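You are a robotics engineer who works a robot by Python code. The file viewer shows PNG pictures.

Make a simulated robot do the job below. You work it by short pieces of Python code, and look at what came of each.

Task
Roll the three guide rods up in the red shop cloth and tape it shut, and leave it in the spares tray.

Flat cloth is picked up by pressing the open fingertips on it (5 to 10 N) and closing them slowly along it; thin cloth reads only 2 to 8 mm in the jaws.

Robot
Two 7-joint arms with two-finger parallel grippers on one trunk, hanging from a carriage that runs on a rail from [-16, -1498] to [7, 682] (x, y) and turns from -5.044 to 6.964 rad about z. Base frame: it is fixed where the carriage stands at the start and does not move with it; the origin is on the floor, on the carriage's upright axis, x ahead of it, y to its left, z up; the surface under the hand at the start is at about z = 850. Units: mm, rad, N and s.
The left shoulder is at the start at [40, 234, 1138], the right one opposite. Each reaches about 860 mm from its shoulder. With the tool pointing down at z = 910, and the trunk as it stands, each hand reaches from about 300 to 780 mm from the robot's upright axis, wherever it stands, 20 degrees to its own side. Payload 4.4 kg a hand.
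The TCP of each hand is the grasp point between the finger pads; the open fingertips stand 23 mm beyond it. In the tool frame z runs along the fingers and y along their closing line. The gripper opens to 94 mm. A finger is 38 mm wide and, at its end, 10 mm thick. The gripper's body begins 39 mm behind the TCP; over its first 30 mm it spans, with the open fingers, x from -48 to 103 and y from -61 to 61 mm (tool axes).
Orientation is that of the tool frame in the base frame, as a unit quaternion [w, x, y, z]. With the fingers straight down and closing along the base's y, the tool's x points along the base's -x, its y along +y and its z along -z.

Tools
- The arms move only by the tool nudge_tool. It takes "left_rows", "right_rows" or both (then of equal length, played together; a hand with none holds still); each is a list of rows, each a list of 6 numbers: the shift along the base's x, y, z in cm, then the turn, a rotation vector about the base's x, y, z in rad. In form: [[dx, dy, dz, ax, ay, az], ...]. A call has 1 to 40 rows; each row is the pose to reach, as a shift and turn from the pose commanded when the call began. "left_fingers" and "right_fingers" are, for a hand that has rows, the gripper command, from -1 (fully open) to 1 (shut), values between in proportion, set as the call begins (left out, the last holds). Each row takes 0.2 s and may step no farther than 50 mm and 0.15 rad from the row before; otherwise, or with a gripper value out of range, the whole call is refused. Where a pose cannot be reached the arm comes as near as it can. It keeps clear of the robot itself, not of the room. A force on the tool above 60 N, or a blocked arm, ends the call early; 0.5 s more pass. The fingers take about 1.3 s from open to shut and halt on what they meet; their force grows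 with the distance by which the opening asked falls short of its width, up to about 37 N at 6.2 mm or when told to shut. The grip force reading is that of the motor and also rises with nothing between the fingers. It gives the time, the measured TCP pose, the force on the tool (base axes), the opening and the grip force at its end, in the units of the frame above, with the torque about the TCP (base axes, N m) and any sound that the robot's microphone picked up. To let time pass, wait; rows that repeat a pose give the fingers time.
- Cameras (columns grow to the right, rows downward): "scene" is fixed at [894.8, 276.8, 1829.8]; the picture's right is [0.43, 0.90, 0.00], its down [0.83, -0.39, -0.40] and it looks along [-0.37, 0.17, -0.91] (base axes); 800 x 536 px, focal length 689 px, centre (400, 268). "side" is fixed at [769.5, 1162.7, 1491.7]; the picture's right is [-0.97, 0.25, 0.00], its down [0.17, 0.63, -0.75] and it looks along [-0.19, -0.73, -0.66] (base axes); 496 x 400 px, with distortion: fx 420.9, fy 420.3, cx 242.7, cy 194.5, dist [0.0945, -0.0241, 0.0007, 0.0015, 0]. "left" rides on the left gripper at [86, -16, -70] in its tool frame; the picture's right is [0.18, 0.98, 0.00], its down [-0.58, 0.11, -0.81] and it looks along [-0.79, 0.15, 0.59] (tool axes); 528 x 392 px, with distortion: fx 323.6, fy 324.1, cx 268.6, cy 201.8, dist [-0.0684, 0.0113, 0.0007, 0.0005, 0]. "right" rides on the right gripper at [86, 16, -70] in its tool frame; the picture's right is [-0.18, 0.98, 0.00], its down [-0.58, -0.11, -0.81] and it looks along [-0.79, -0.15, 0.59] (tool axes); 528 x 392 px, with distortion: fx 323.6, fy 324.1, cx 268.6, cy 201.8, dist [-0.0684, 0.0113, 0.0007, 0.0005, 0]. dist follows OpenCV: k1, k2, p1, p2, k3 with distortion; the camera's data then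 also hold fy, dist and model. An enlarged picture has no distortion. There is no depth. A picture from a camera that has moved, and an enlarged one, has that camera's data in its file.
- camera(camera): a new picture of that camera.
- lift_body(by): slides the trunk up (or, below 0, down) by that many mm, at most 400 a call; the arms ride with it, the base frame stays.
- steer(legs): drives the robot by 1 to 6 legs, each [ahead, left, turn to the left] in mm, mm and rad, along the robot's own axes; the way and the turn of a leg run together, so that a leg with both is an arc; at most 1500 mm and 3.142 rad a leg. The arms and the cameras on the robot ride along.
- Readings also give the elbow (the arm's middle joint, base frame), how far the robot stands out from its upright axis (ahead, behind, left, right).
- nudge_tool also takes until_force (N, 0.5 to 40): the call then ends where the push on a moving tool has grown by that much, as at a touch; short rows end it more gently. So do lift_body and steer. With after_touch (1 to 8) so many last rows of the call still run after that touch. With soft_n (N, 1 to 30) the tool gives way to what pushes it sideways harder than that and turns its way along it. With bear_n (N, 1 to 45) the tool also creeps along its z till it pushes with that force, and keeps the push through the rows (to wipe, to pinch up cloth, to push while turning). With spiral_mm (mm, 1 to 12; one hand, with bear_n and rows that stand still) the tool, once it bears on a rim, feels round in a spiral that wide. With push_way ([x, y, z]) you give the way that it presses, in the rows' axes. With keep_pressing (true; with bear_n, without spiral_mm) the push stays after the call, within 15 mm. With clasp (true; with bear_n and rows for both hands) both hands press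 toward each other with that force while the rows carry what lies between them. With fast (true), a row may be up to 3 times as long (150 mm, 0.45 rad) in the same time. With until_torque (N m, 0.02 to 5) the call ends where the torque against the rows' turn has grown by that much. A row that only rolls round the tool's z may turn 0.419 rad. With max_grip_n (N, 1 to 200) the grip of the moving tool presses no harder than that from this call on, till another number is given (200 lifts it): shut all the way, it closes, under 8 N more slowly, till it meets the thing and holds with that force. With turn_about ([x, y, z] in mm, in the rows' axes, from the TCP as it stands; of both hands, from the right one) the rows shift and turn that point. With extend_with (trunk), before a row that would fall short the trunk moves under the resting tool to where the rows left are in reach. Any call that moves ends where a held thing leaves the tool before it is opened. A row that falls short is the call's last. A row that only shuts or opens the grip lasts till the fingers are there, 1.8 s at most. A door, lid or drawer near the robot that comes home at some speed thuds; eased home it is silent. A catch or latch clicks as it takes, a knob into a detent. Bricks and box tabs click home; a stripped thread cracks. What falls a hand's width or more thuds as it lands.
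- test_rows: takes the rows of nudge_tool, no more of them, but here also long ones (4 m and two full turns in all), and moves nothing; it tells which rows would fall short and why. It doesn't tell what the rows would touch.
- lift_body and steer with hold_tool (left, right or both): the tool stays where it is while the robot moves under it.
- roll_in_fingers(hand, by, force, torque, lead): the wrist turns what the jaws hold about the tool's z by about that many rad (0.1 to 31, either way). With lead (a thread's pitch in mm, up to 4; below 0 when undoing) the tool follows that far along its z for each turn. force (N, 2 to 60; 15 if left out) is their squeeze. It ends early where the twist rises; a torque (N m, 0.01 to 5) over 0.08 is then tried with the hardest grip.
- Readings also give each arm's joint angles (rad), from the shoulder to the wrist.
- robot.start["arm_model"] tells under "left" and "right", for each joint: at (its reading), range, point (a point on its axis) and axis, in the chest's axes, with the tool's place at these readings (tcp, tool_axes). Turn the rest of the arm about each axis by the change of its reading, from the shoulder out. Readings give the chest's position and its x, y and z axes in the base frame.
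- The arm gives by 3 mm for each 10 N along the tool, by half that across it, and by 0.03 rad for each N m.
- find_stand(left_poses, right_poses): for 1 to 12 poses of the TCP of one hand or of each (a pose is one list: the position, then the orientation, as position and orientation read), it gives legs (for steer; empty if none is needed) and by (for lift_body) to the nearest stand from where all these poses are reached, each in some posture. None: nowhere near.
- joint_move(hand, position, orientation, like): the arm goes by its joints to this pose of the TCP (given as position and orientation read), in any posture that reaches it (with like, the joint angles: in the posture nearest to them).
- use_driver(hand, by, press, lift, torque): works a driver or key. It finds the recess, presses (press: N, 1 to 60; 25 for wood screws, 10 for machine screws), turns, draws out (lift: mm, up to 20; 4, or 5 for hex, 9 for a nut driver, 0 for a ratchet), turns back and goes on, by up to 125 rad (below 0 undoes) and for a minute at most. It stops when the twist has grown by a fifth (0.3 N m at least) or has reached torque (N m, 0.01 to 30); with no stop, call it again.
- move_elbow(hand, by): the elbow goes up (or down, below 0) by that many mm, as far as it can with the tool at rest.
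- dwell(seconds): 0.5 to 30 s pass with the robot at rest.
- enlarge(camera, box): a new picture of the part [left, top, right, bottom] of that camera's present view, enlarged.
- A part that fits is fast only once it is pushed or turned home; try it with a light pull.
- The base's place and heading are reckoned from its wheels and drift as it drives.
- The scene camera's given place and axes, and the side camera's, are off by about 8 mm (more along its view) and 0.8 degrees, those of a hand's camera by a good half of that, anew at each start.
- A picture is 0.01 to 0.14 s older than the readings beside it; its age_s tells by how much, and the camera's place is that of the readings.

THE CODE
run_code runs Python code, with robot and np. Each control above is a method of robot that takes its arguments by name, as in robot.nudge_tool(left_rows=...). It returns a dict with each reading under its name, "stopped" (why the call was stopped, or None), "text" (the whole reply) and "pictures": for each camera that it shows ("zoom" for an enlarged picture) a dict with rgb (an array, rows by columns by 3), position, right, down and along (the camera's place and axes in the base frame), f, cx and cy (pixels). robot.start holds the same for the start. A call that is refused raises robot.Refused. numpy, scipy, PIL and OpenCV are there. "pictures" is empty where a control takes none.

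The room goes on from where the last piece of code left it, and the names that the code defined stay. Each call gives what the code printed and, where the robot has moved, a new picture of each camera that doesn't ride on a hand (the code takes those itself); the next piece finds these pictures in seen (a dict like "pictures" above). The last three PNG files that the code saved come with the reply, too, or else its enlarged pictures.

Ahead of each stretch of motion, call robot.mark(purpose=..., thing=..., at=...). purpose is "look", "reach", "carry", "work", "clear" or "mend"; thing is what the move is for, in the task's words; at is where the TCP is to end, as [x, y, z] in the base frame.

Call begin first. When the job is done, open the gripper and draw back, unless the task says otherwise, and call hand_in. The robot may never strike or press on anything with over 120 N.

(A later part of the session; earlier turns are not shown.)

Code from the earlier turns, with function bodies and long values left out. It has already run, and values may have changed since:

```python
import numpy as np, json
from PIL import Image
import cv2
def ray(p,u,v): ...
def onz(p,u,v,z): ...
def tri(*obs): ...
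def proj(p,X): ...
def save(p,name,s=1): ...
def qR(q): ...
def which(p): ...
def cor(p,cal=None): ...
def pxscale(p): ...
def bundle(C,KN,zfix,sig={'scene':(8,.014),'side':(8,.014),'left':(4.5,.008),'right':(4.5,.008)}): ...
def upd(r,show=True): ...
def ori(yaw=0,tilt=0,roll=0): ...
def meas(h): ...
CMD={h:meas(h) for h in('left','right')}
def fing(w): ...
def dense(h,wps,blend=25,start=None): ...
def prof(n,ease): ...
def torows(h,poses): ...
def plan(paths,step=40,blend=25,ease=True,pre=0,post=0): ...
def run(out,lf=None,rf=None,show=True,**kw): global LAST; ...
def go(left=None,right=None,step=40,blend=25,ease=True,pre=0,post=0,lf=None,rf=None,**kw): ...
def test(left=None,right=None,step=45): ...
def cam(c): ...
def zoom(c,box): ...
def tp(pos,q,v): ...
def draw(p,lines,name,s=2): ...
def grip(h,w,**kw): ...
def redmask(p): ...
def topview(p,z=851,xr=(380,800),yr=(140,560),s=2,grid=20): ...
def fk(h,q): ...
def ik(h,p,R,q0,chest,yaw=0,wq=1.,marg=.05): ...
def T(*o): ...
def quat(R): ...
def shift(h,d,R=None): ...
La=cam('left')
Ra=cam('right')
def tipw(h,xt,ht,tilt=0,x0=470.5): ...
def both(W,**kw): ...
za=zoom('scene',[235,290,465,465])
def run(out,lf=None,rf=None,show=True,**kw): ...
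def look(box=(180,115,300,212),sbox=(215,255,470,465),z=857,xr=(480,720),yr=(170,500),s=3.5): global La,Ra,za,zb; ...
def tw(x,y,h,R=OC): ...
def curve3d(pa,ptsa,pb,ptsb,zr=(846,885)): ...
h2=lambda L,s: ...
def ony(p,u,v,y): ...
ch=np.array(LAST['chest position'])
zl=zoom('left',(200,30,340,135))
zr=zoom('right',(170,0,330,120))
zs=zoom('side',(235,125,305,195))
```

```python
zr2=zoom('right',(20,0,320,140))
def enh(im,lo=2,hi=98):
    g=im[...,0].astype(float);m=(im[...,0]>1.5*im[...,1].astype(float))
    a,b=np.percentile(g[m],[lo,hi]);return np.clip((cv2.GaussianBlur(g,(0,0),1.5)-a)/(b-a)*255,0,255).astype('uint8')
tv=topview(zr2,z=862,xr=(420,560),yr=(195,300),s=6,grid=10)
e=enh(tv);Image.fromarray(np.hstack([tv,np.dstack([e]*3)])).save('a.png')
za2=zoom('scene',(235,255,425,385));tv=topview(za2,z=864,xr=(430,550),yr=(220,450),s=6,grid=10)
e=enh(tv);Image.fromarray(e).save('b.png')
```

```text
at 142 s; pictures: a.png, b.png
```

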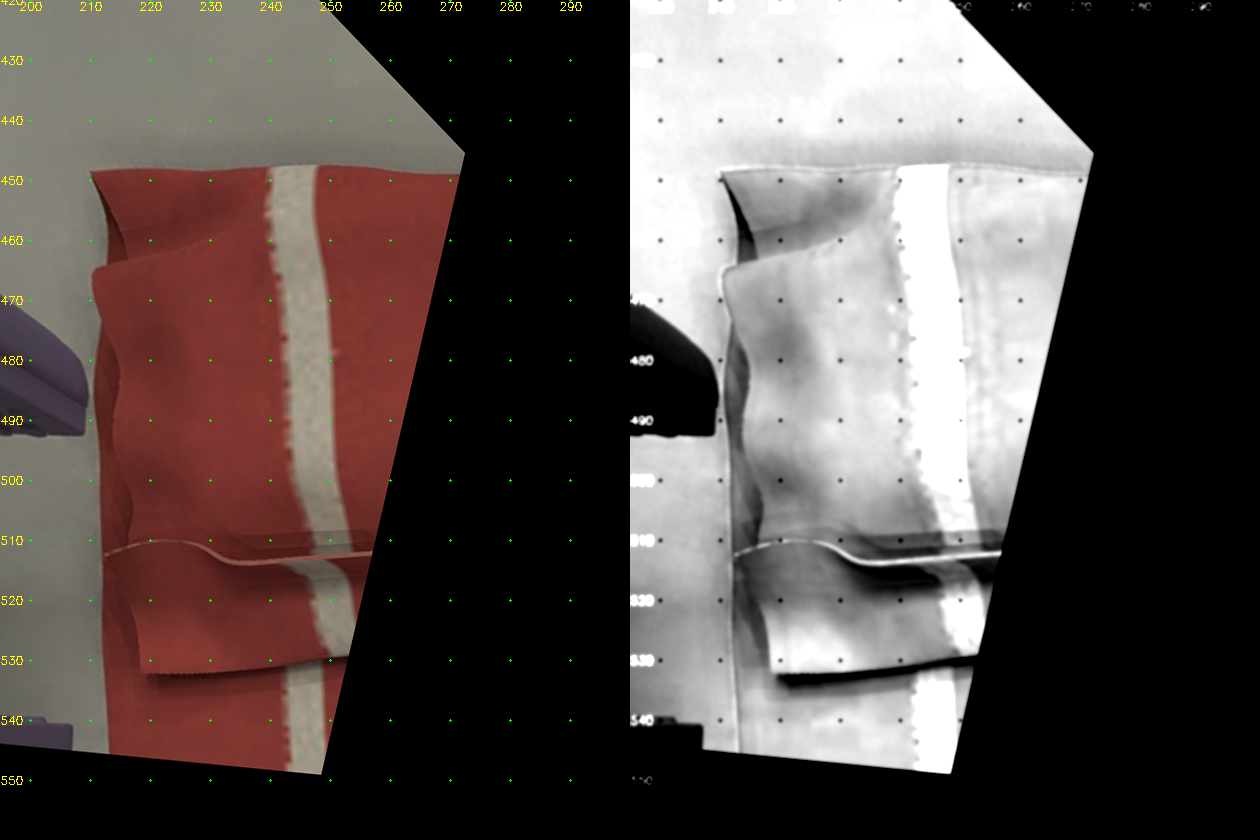

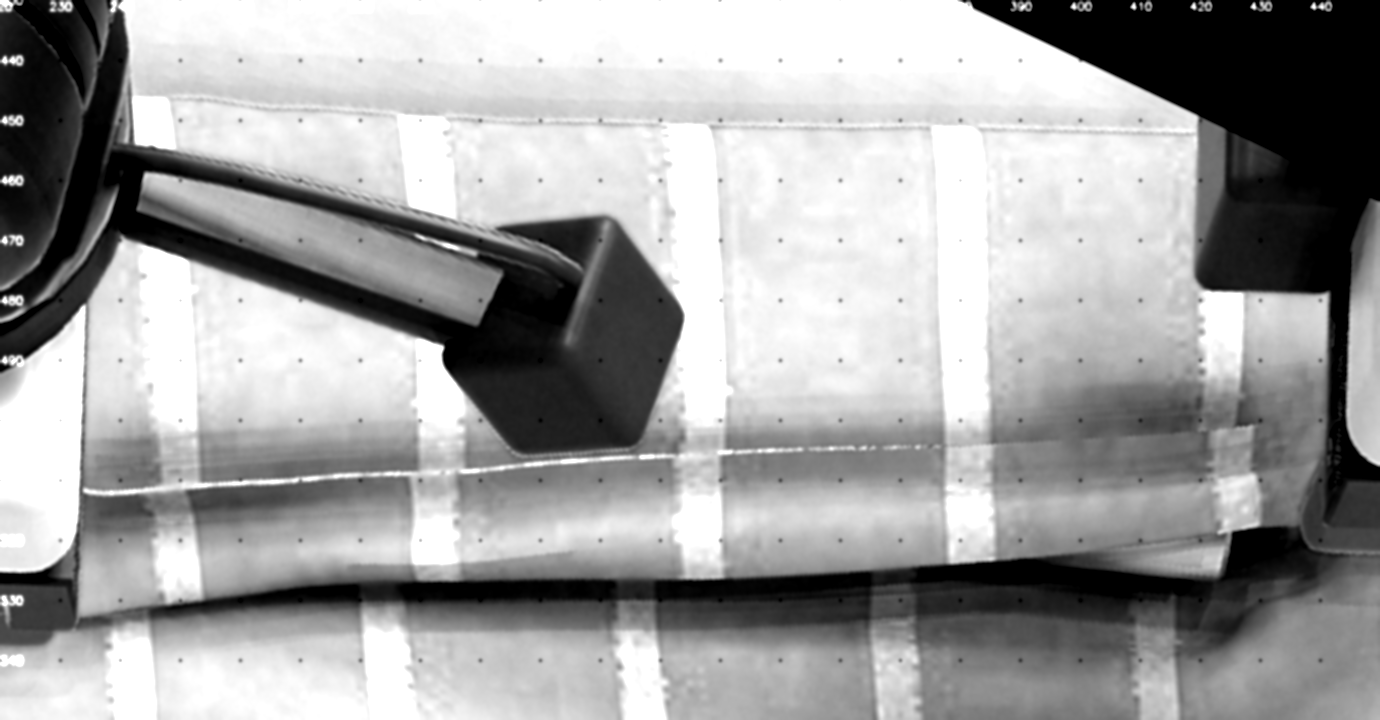

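```python
robot.mark(purpose='reach',thing='left hem corner of the red shop cloth',at=[509,454,884])
go(left=[tw(509,454,22)],lf=22,step=14)
go(left=[tw(509,454,10)],step=4,ease=False,until_force=3)
look(box=(225,120,325,200),sbox=(195,215,450,425),xr=(400,650))
```

```text
t 142.6 stopped: None
   left [509.1, 452.2, 897.1] cmd [509. 454. 895.] F [-0.9, 0.5, 0.0] T [-0.01, 0.03, -0.03] open 22.0 g 0.0
t 143.6 stopped: None
   left [510.3, 452.0, 883.4] cmd [509. 454. 883.] F [-0.6, -0.4, -0.4] T [0.02, -0.01, 0.03] open 22.0 g 0.0
at 144 s; pictures: scene, side, a.png, b.png, c.png
```

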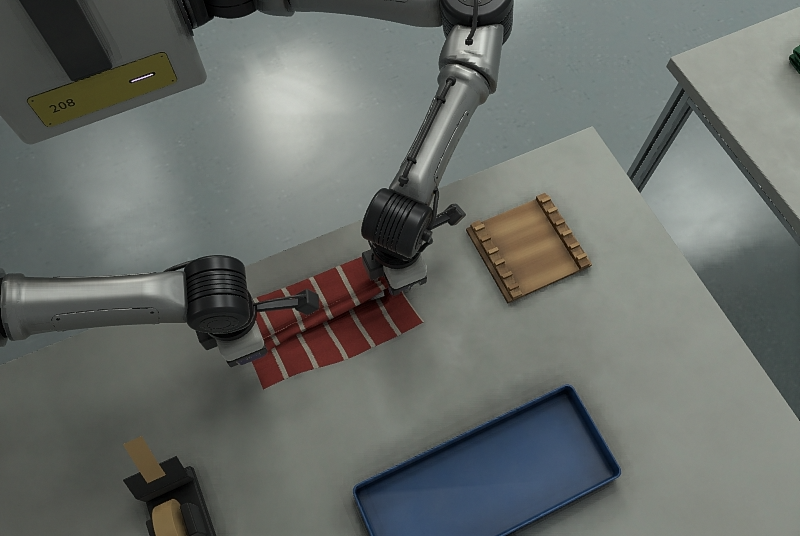

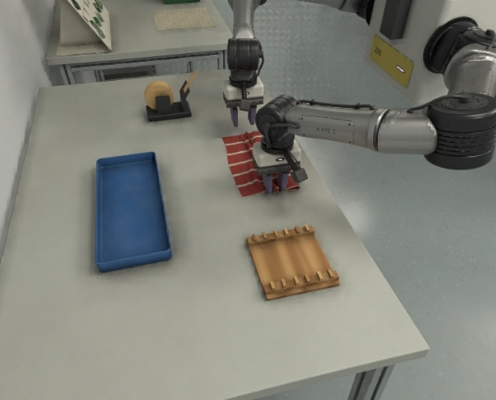

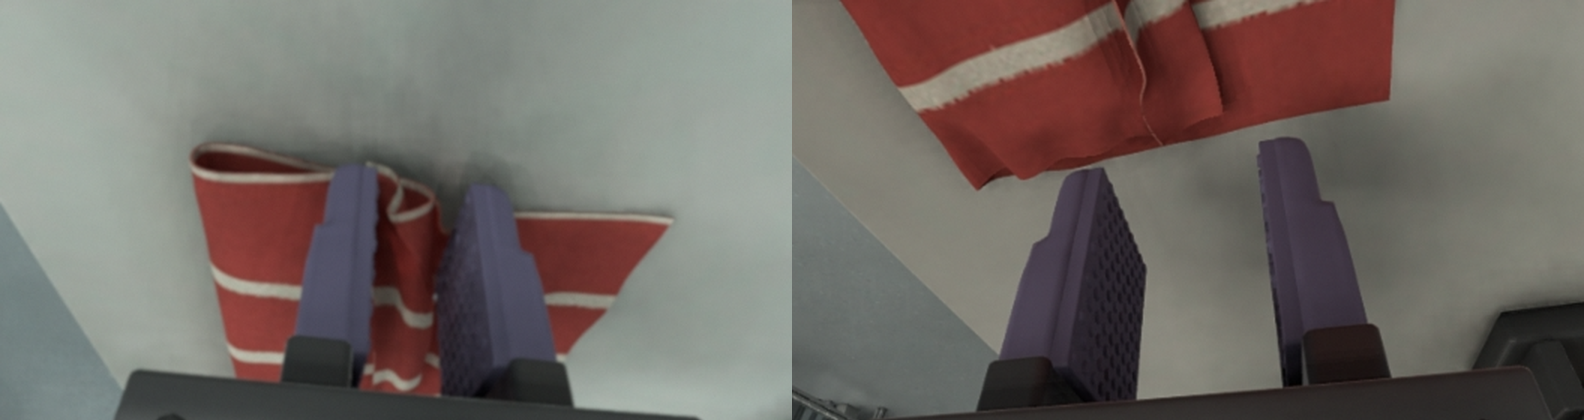

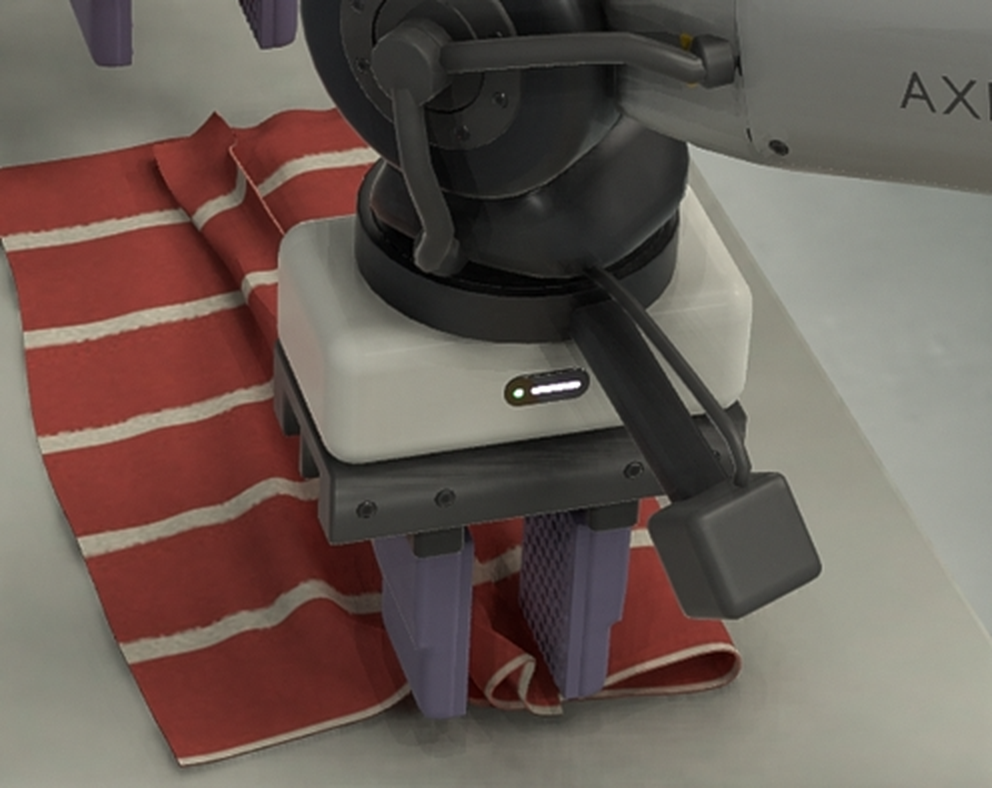

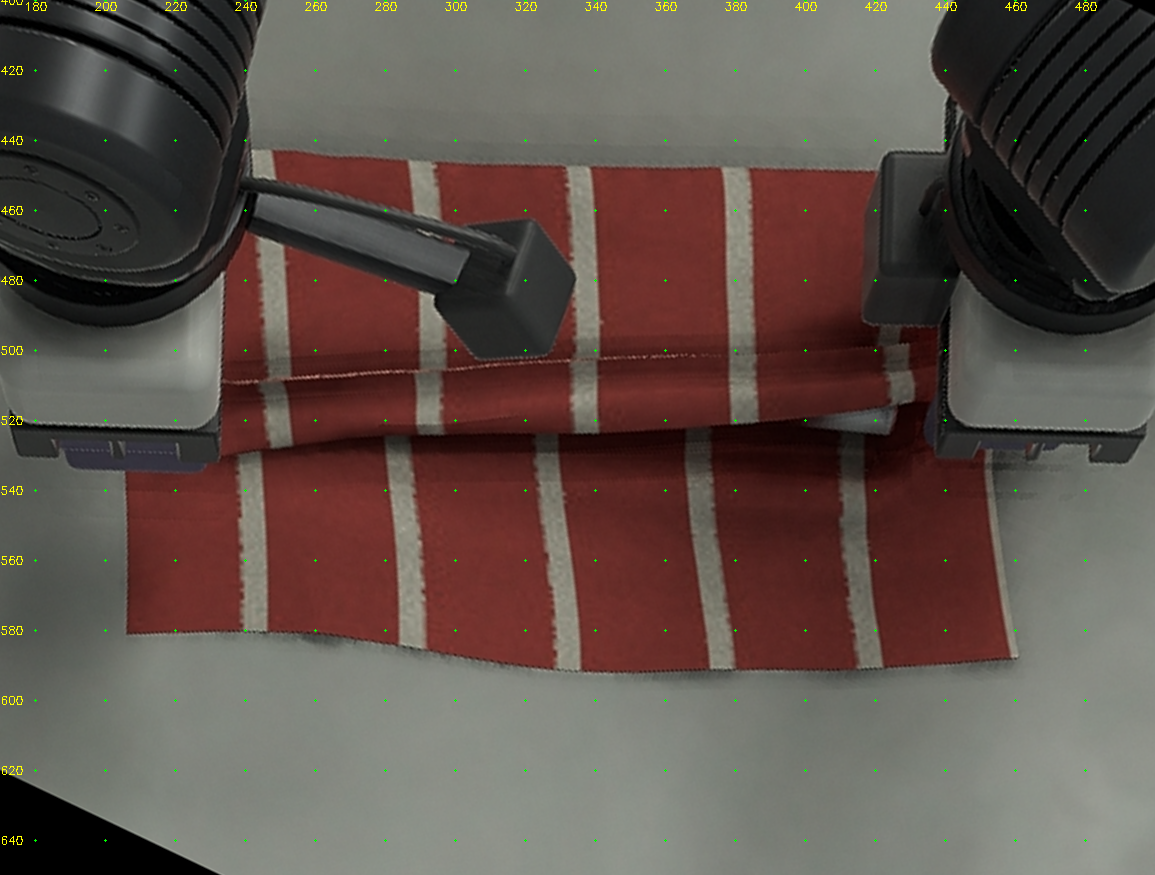

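```python
robot.mark(purpose='work',thing='flap of the red shop cloth, drawn over the front rod',at=[541,456,882])
run({'left':[tw(512,454,10),tw(515,454,10),tw(515,454,10)]},lf=0)
go(left=[tw(522,455,19),tw(536,456,18),tw(542,456,10)],step=9,blend=8)
look(box=(225,120,325,200),sbox=(195,215,450,425),xr=(400,650))
```

```text
t 144.8 stopped: None
   left [515.4, 453.3, 884.8] cmd [515. 454. 883.] F [-0.1, -0.2, -0.9] T [-0.01, 0.0, 0.0] open 5.9 g 13.6
t 146.3 stopped: None
   left [541.2, 456.1, 885.2] cmd [542. 456. 883.] F [0.1, -0.4, 0.0] T [0.01, -0.01, 0.03] open 5.9 g 13.2
at 147 s; pictures: scene, side, a.png, b.png, c.png
```

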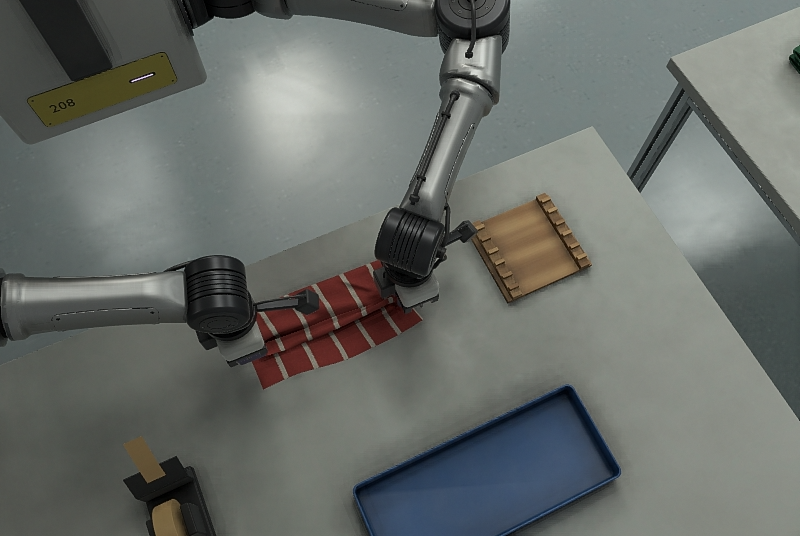

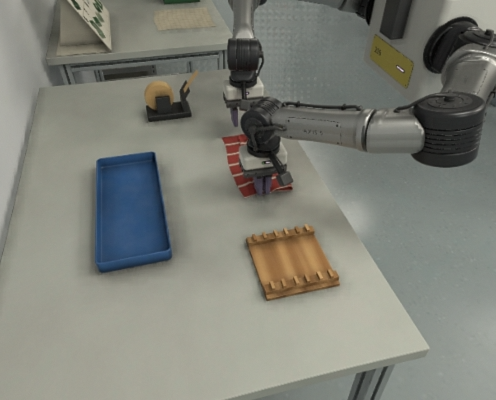

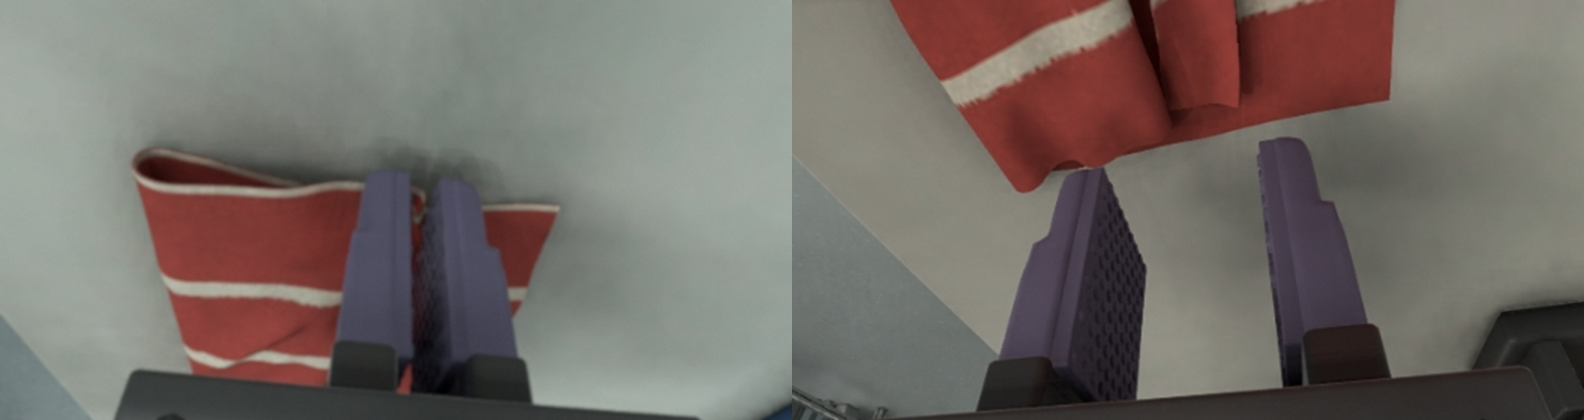

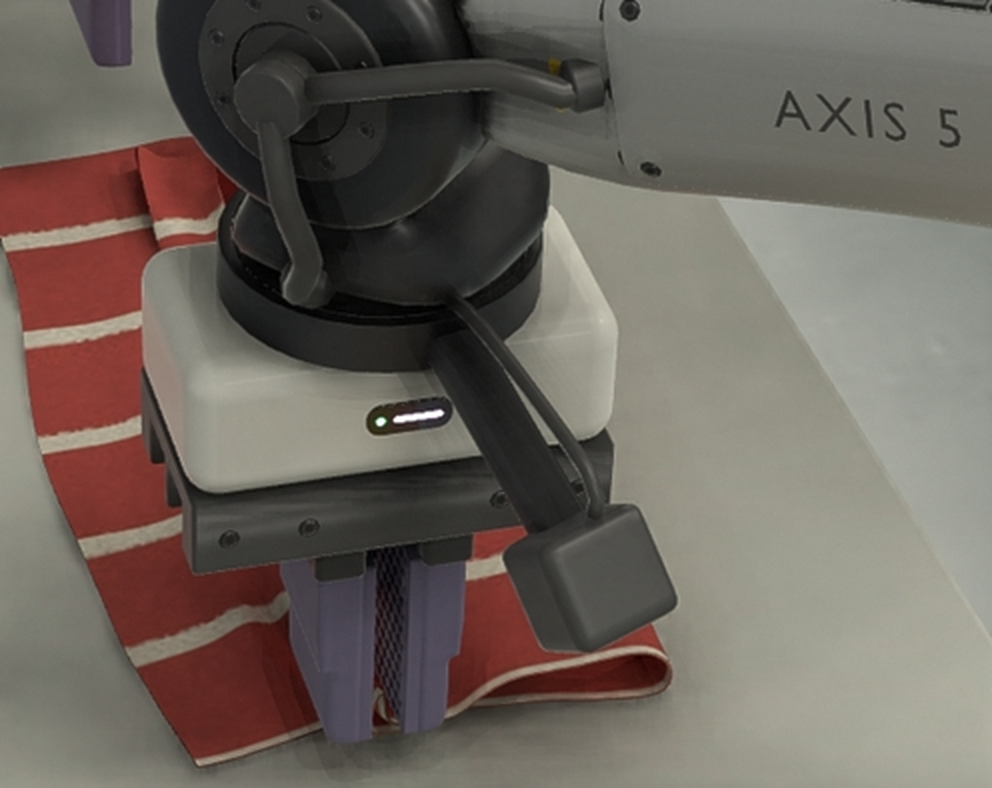

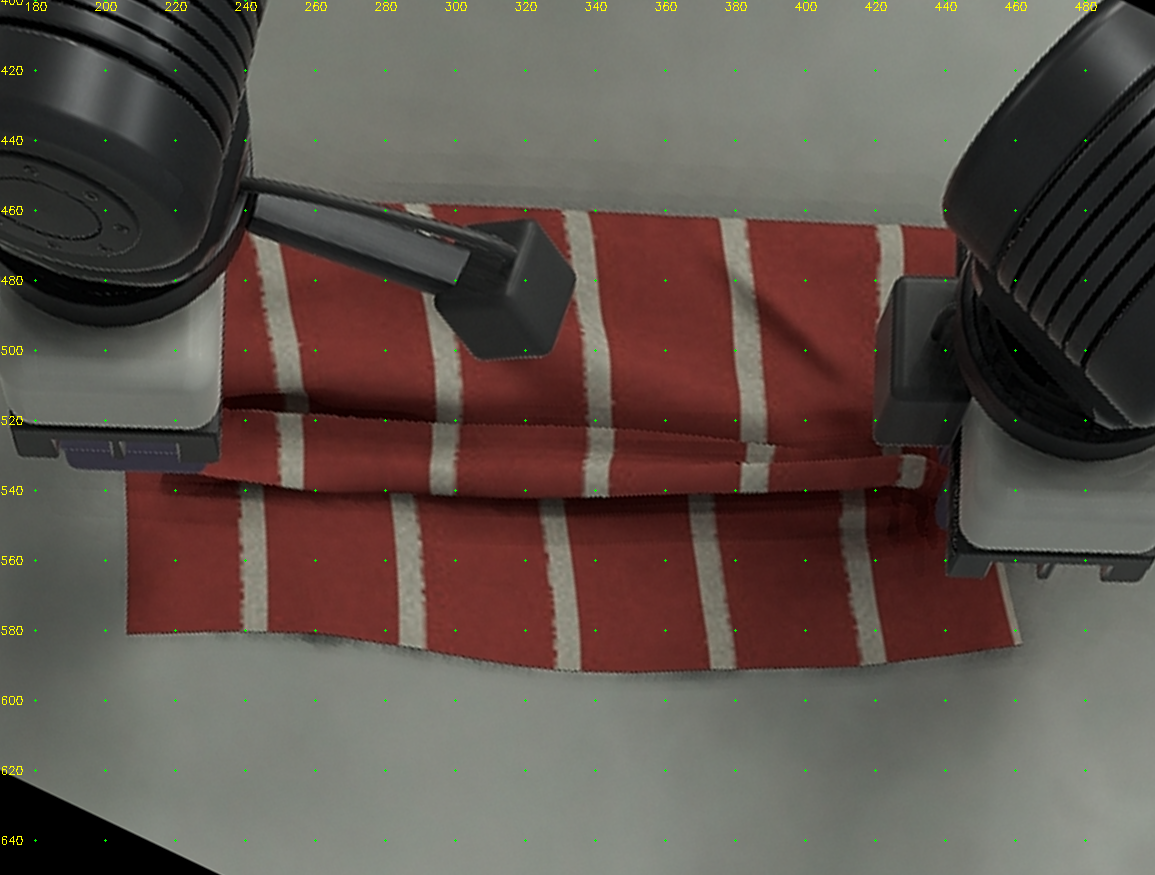

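```python
go(left=[tw(541,455,5)],step=4)
robot.mark(purpose='reach',thing='the bundle of rods in the cloth, near both ends',at=[499,410,905])
go(left=[tw(541,454,30)],lf=15,pre=1,step=14)
OG=ori(-3)
go(left=[tw(499,410,34,OG)],right=[tw(487,242,34,OG)],lf=76,rf=72,step=22)
look(box=(225,120,325,200),sbox=(195,215,450,425),xr=(400,650))
```

```text
t 147.6 stopped: None
   left [542.5, 453.3, 879.5] cmd [541. 455. 878.] F [0.2, 0.4, 0.9] T [0.03, 0.0, 0.01] open 6.1 g 13.6
t 149.0 stopped: None
   left [541.7, 454.3, 904.6] cmd [541. 454. 903.] F [0.5, 0.2, -0.3] T [-0.01, 0.0, 0.0] open 15.3 g 0.1
t 150.6 stopped: None
   left [498.5, 411.0, 907.4] cmd [499. 410. 907.] F [-0.3, 0.7, -0.1] T [0.02, 0.0, -0.02] open 76.4 g 0.1
   right [487.0, 240.8, 907.5] cmd [487. 242. 907.] F [0.3, -0.3, -0.2] T [0.04, 0.01, 0.0] open 71.9 g 0.0
at 151 s; pictures: scene, side, a.png, b.png, c.png
```

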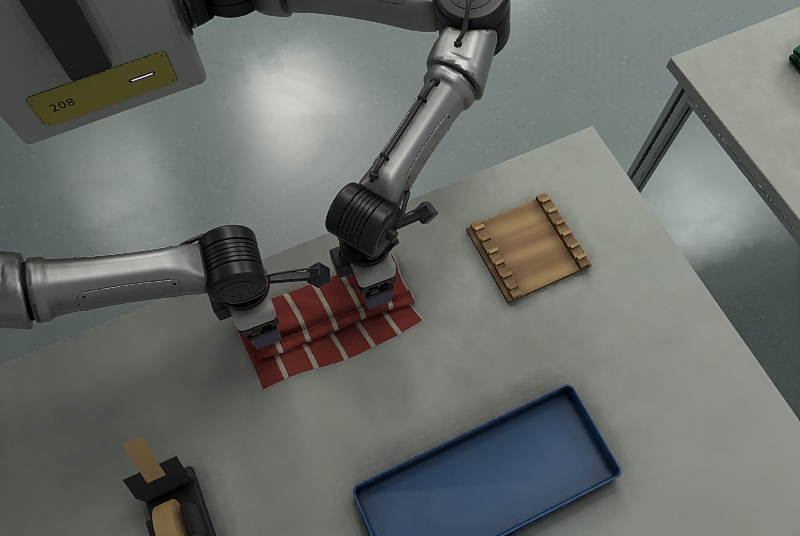

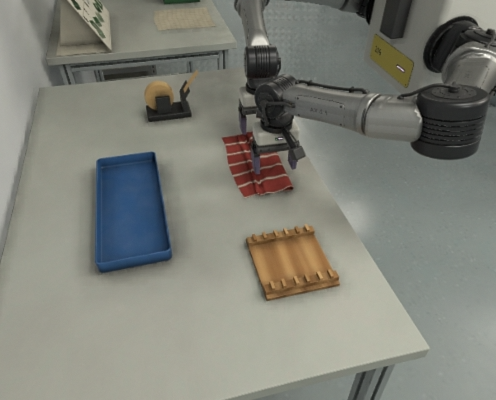

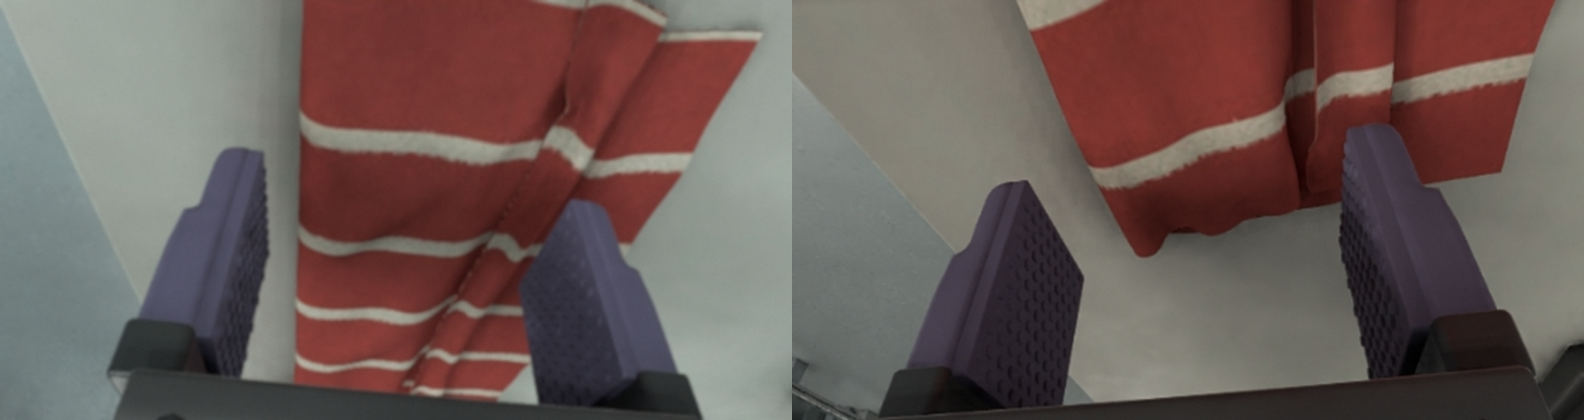

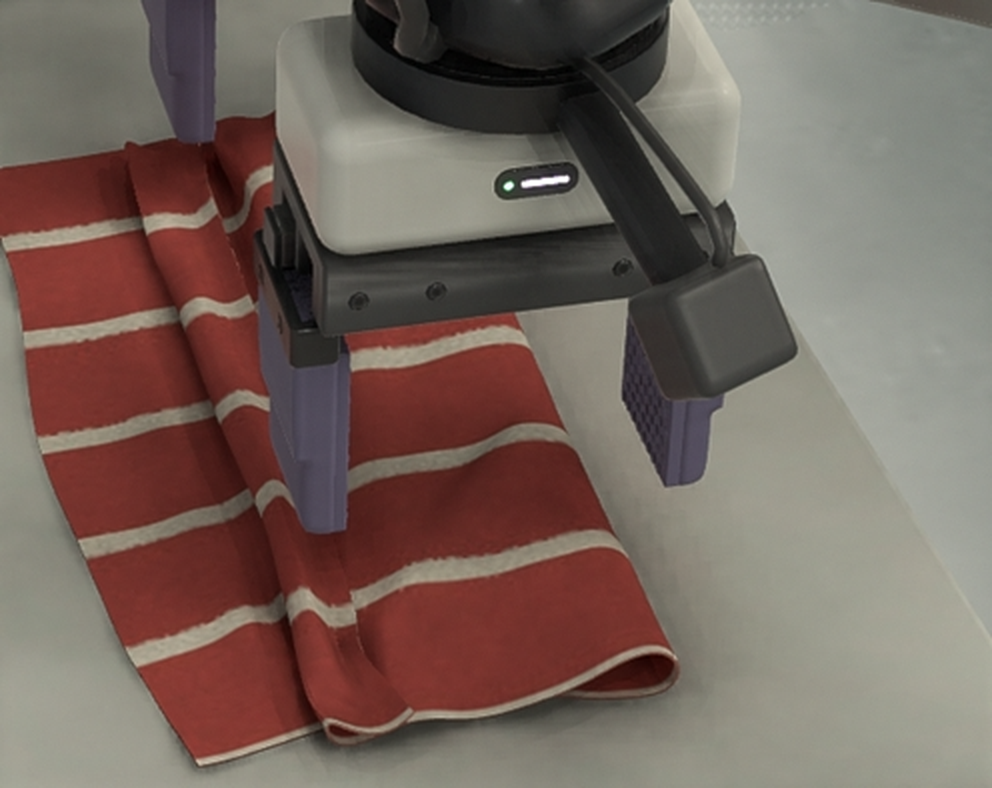

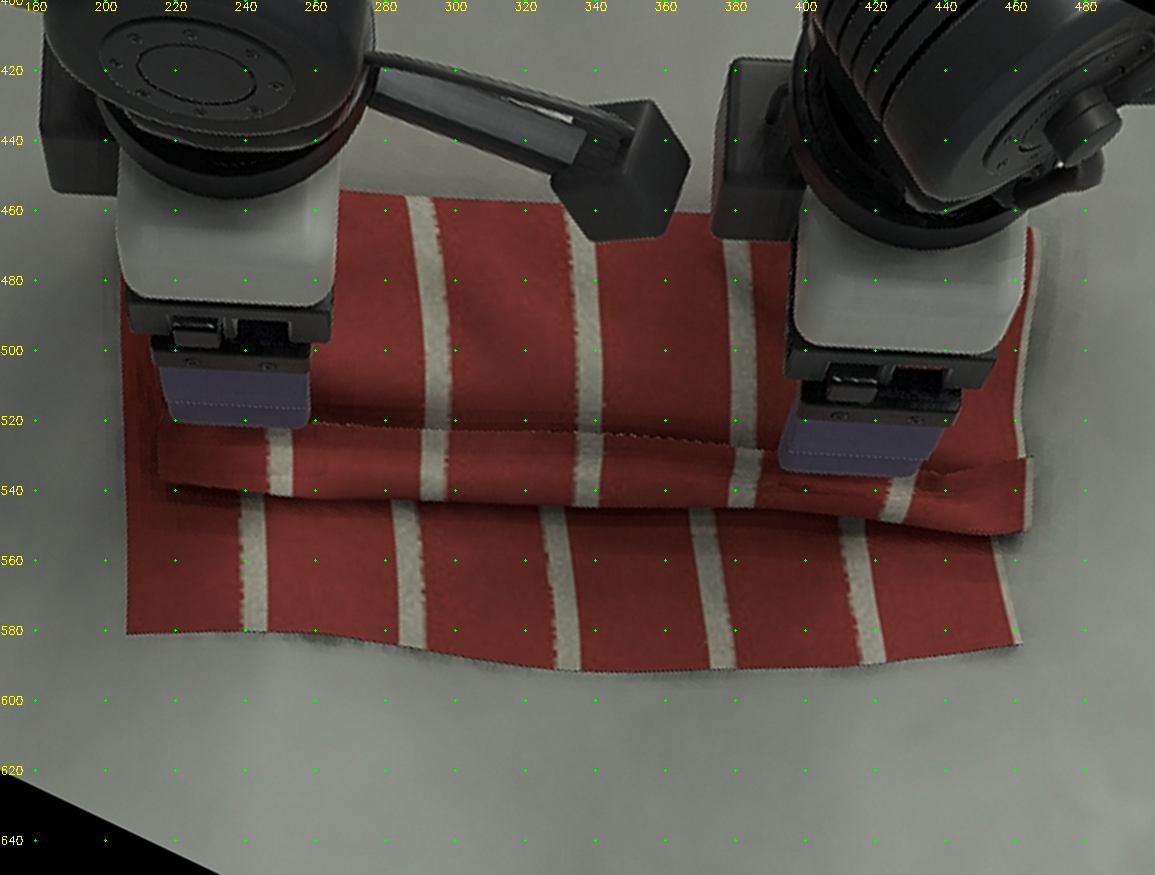

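```python
a=topview(La,z=858,xr=(430,610),yr=(350,480),s=4.5,grid=10);b=topview(Ra,z=858,xr=(430,610),yr=(190,320),s=4.5,grid=10)
Image.fromarray(np.hstack([b,a])).save('a.png')
a=topview(La,z=851,xr=(520,610),yr=(350,480),s=4.5,grid=10);b=topview(Ra,z=851,xr=(520,610),yr=(190,320),s=4.5,grid=10)
Image.fromarray(np.hstack([b,a])).save('b.png')
Image.fromarray(topview(za,z=851,xr=(520,610),yr=(190,480),s=4.5,grid=10)).save('c.png')
```

```text
at 151 s; pictures: a.png, b.png, c.png
```

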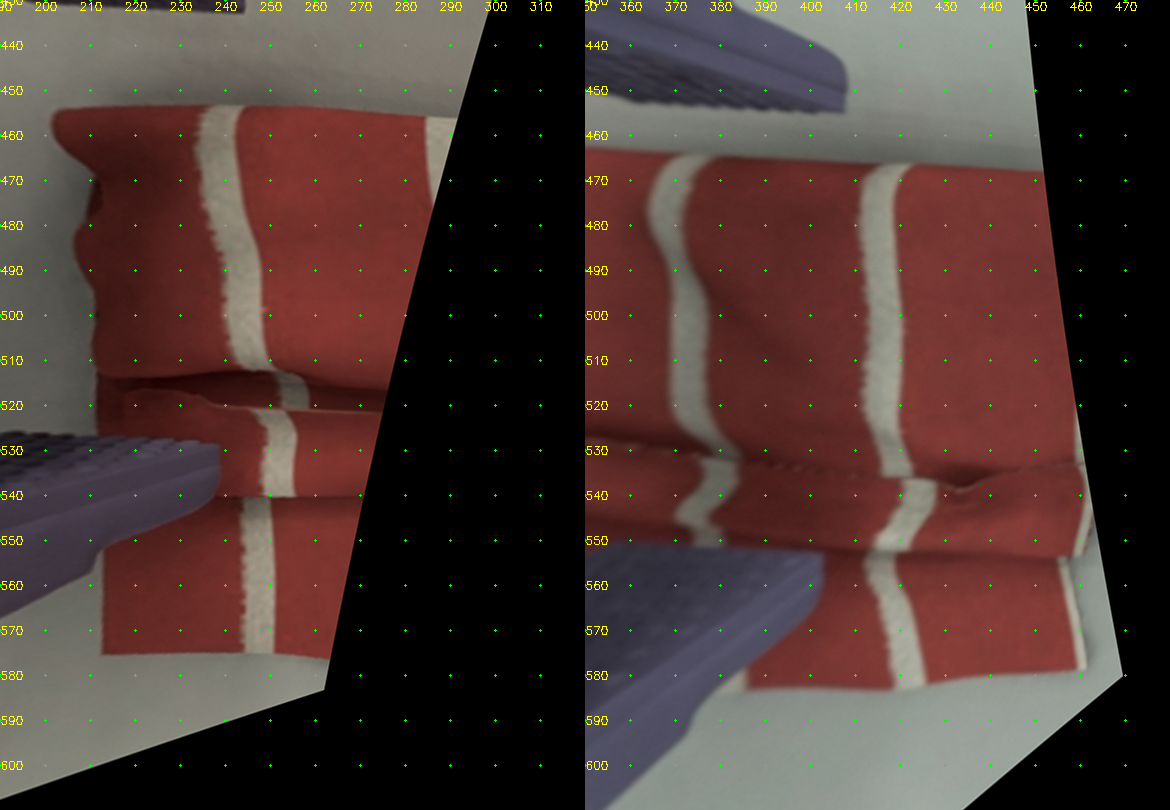

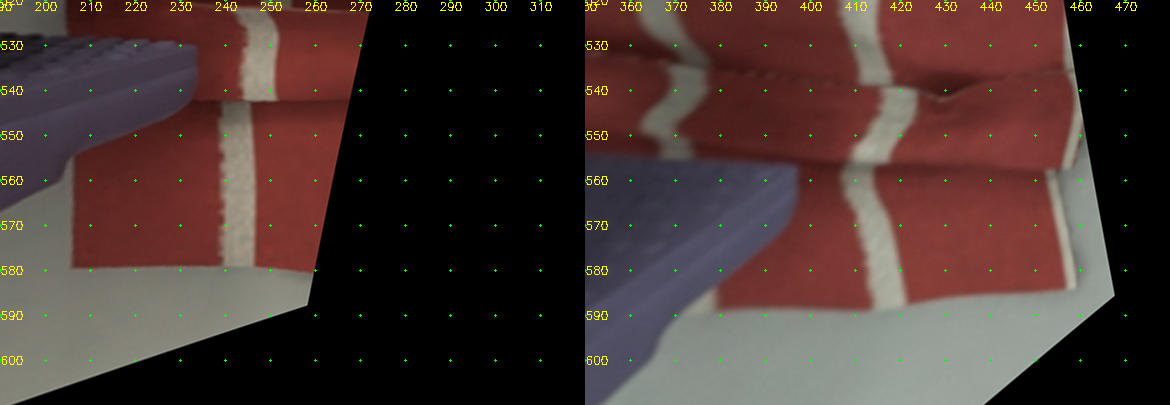

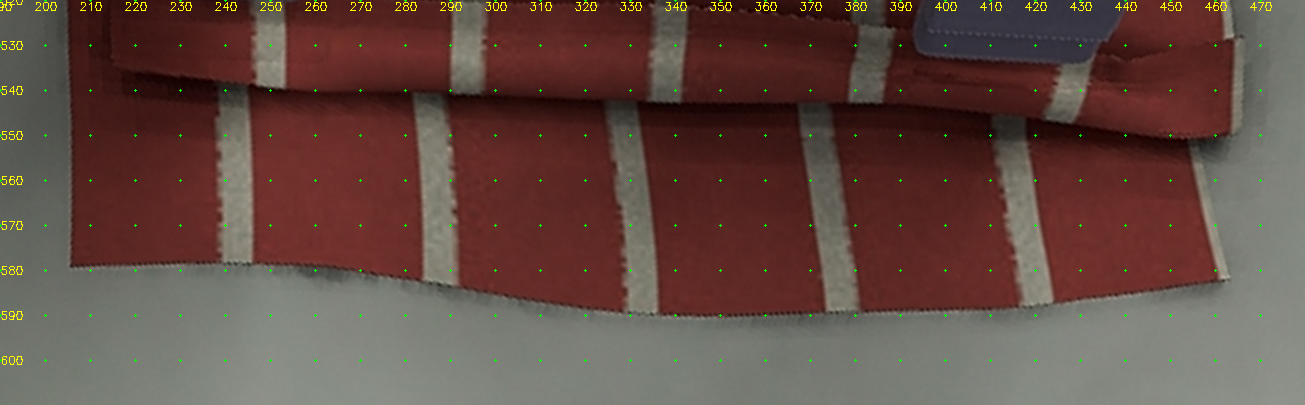

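```python
robot.mark(purpose='work',thing='guide rods, pushed snug inside the fold',at=[475,410,878])
go(left=[tw(498,408,20,OG)],right=[tw(485,242,20,OG)],step=10)
go(left=[tw(498,408,5,OG)],right=[tw(485,242,5,OG)],step=2.6,ease=False,until_force=3)
look(box=(225,120,325,200),sbox=(195,215,450,425),xr=(400,650))
```

```text
t 151.5 stopped: None
   left [499.0, 406.9, 893.8] cmd [498. 408. 893.] F [0.5, -0.1, 0.0] T [0.01, 0.03, 0.01] open 76.4 g 0.0
   right [486.6, 242.9, 894.1] cmd [485. 242. 893.] F [0.5, 0.5, 0.7] T [-0.02, -0.02, 0.0] open 71.9 g 0.1
t 153.0 stopped: None
   left [499.5, 407.6, 878.8] cmd [498. 408. 878.] F [-0.1, -0.5, 0.3] T [0.0, 0.0, 0.0] open 76.3 g 0.0
   right [484.2, 240.5, 879.4] cmd [485. 242. 878.] F [-0.3, 0.5, -0.1] T [0.01, 0.02, -0.03] open 71.9 g 0.1
at 153 s; pictures: scene, side, a.png, b.png, c.png
```

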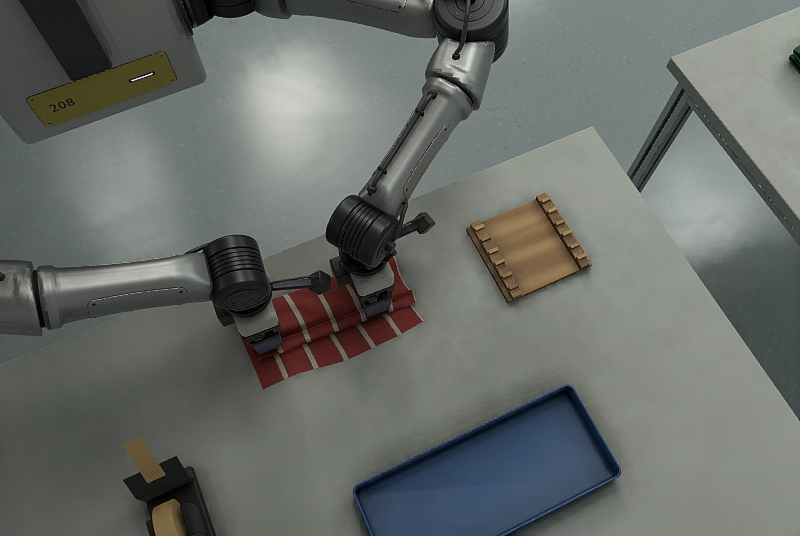

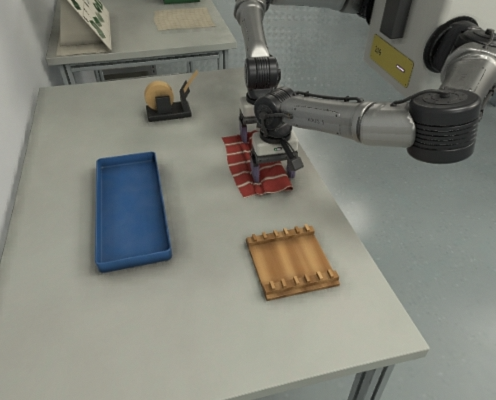

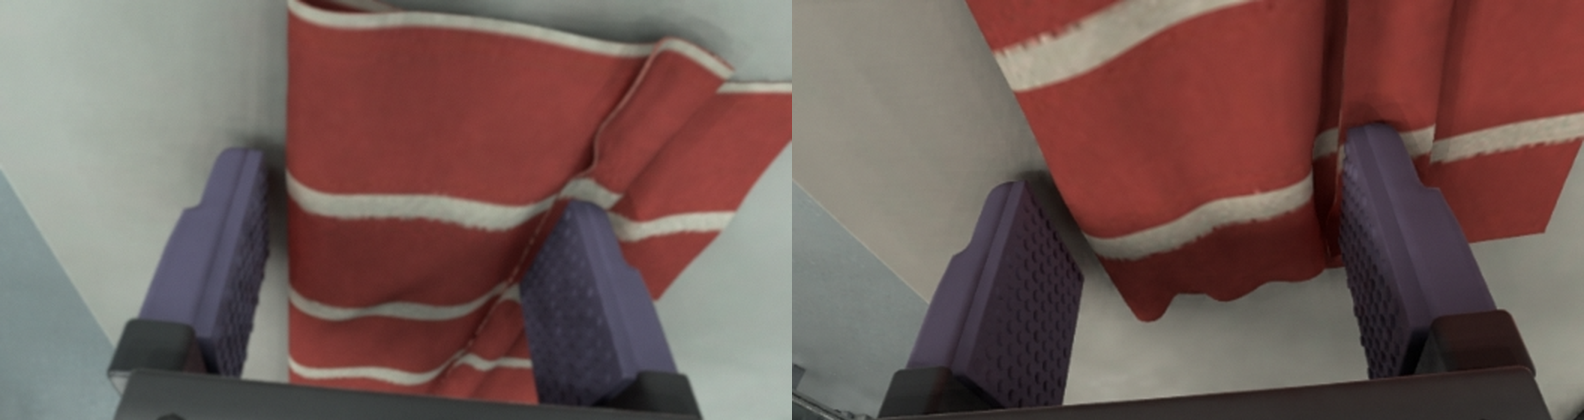

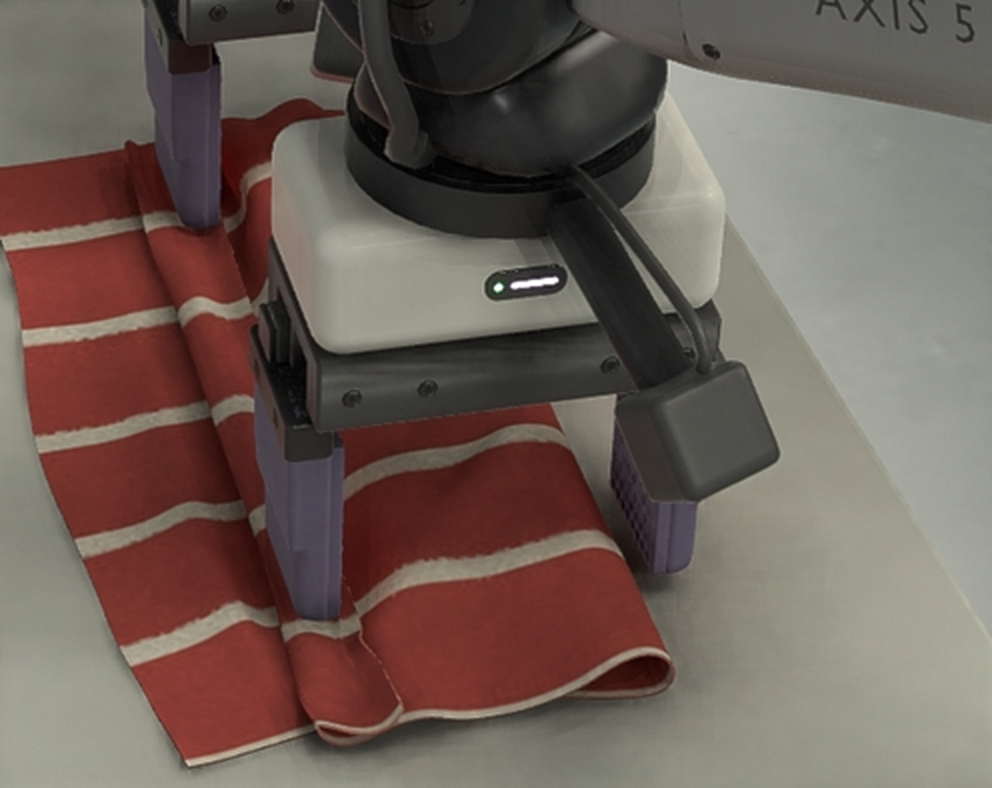

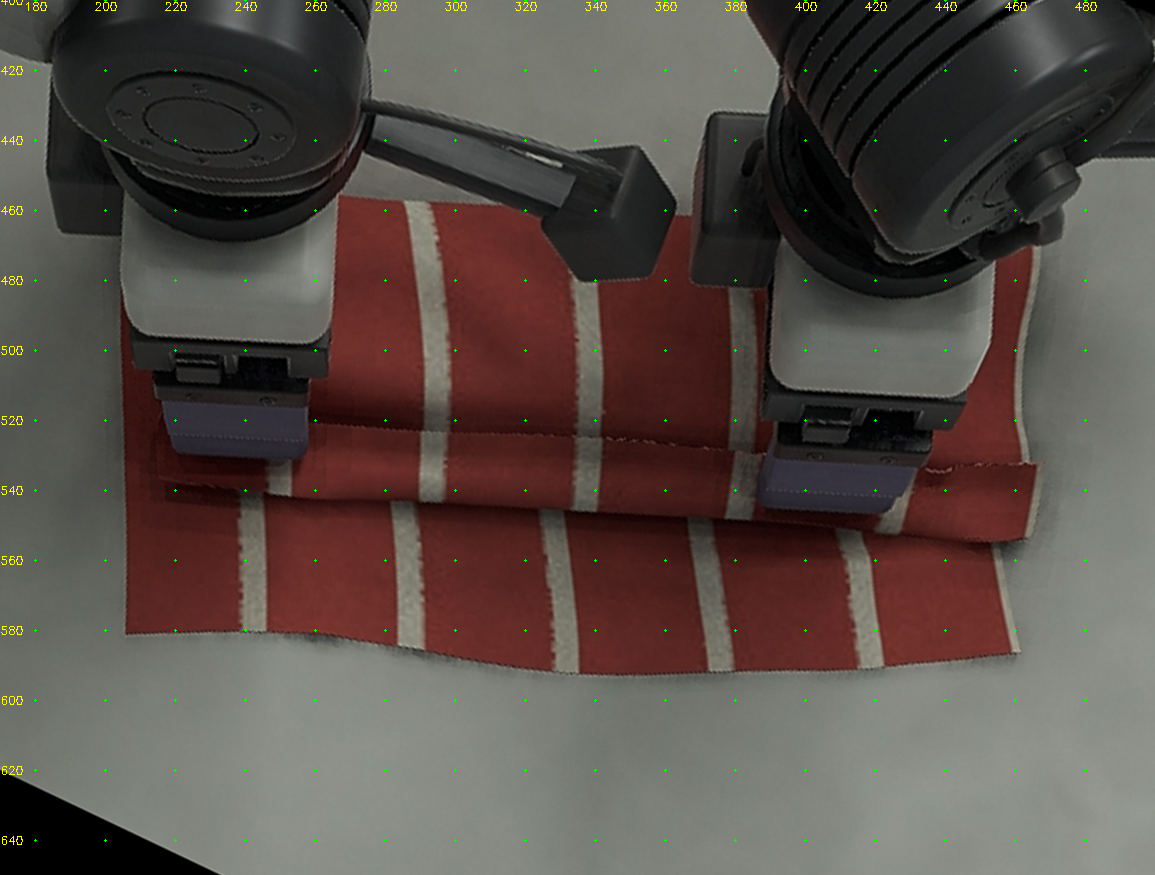

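```python
go(left=[tw(473,408,5.5,OG)],right=[tw(465,242,5.5,OG)],step=4.5)
look(box=(225,120,325,200),sbox=(195,215,450,425),xr=(400,650))
```

```text
t 154.8 stopped: None
   left [473.7, 408.8, 880.6] cmd [473.  408.  878.5] F [0.8, 0.5, 0.3] T [0.01, 0.02, 0.01] open 76.5 g 0.2
   right [465.2, 241.8, 879.4] cmd [465.  242.  878.5] F [1.0, 0.1, 1.1] T [-0.03, -0.02, 0.03] open 71.9 g 0.1
at 155 s; pictures: scene, side, a.png, b.png, c.png
```

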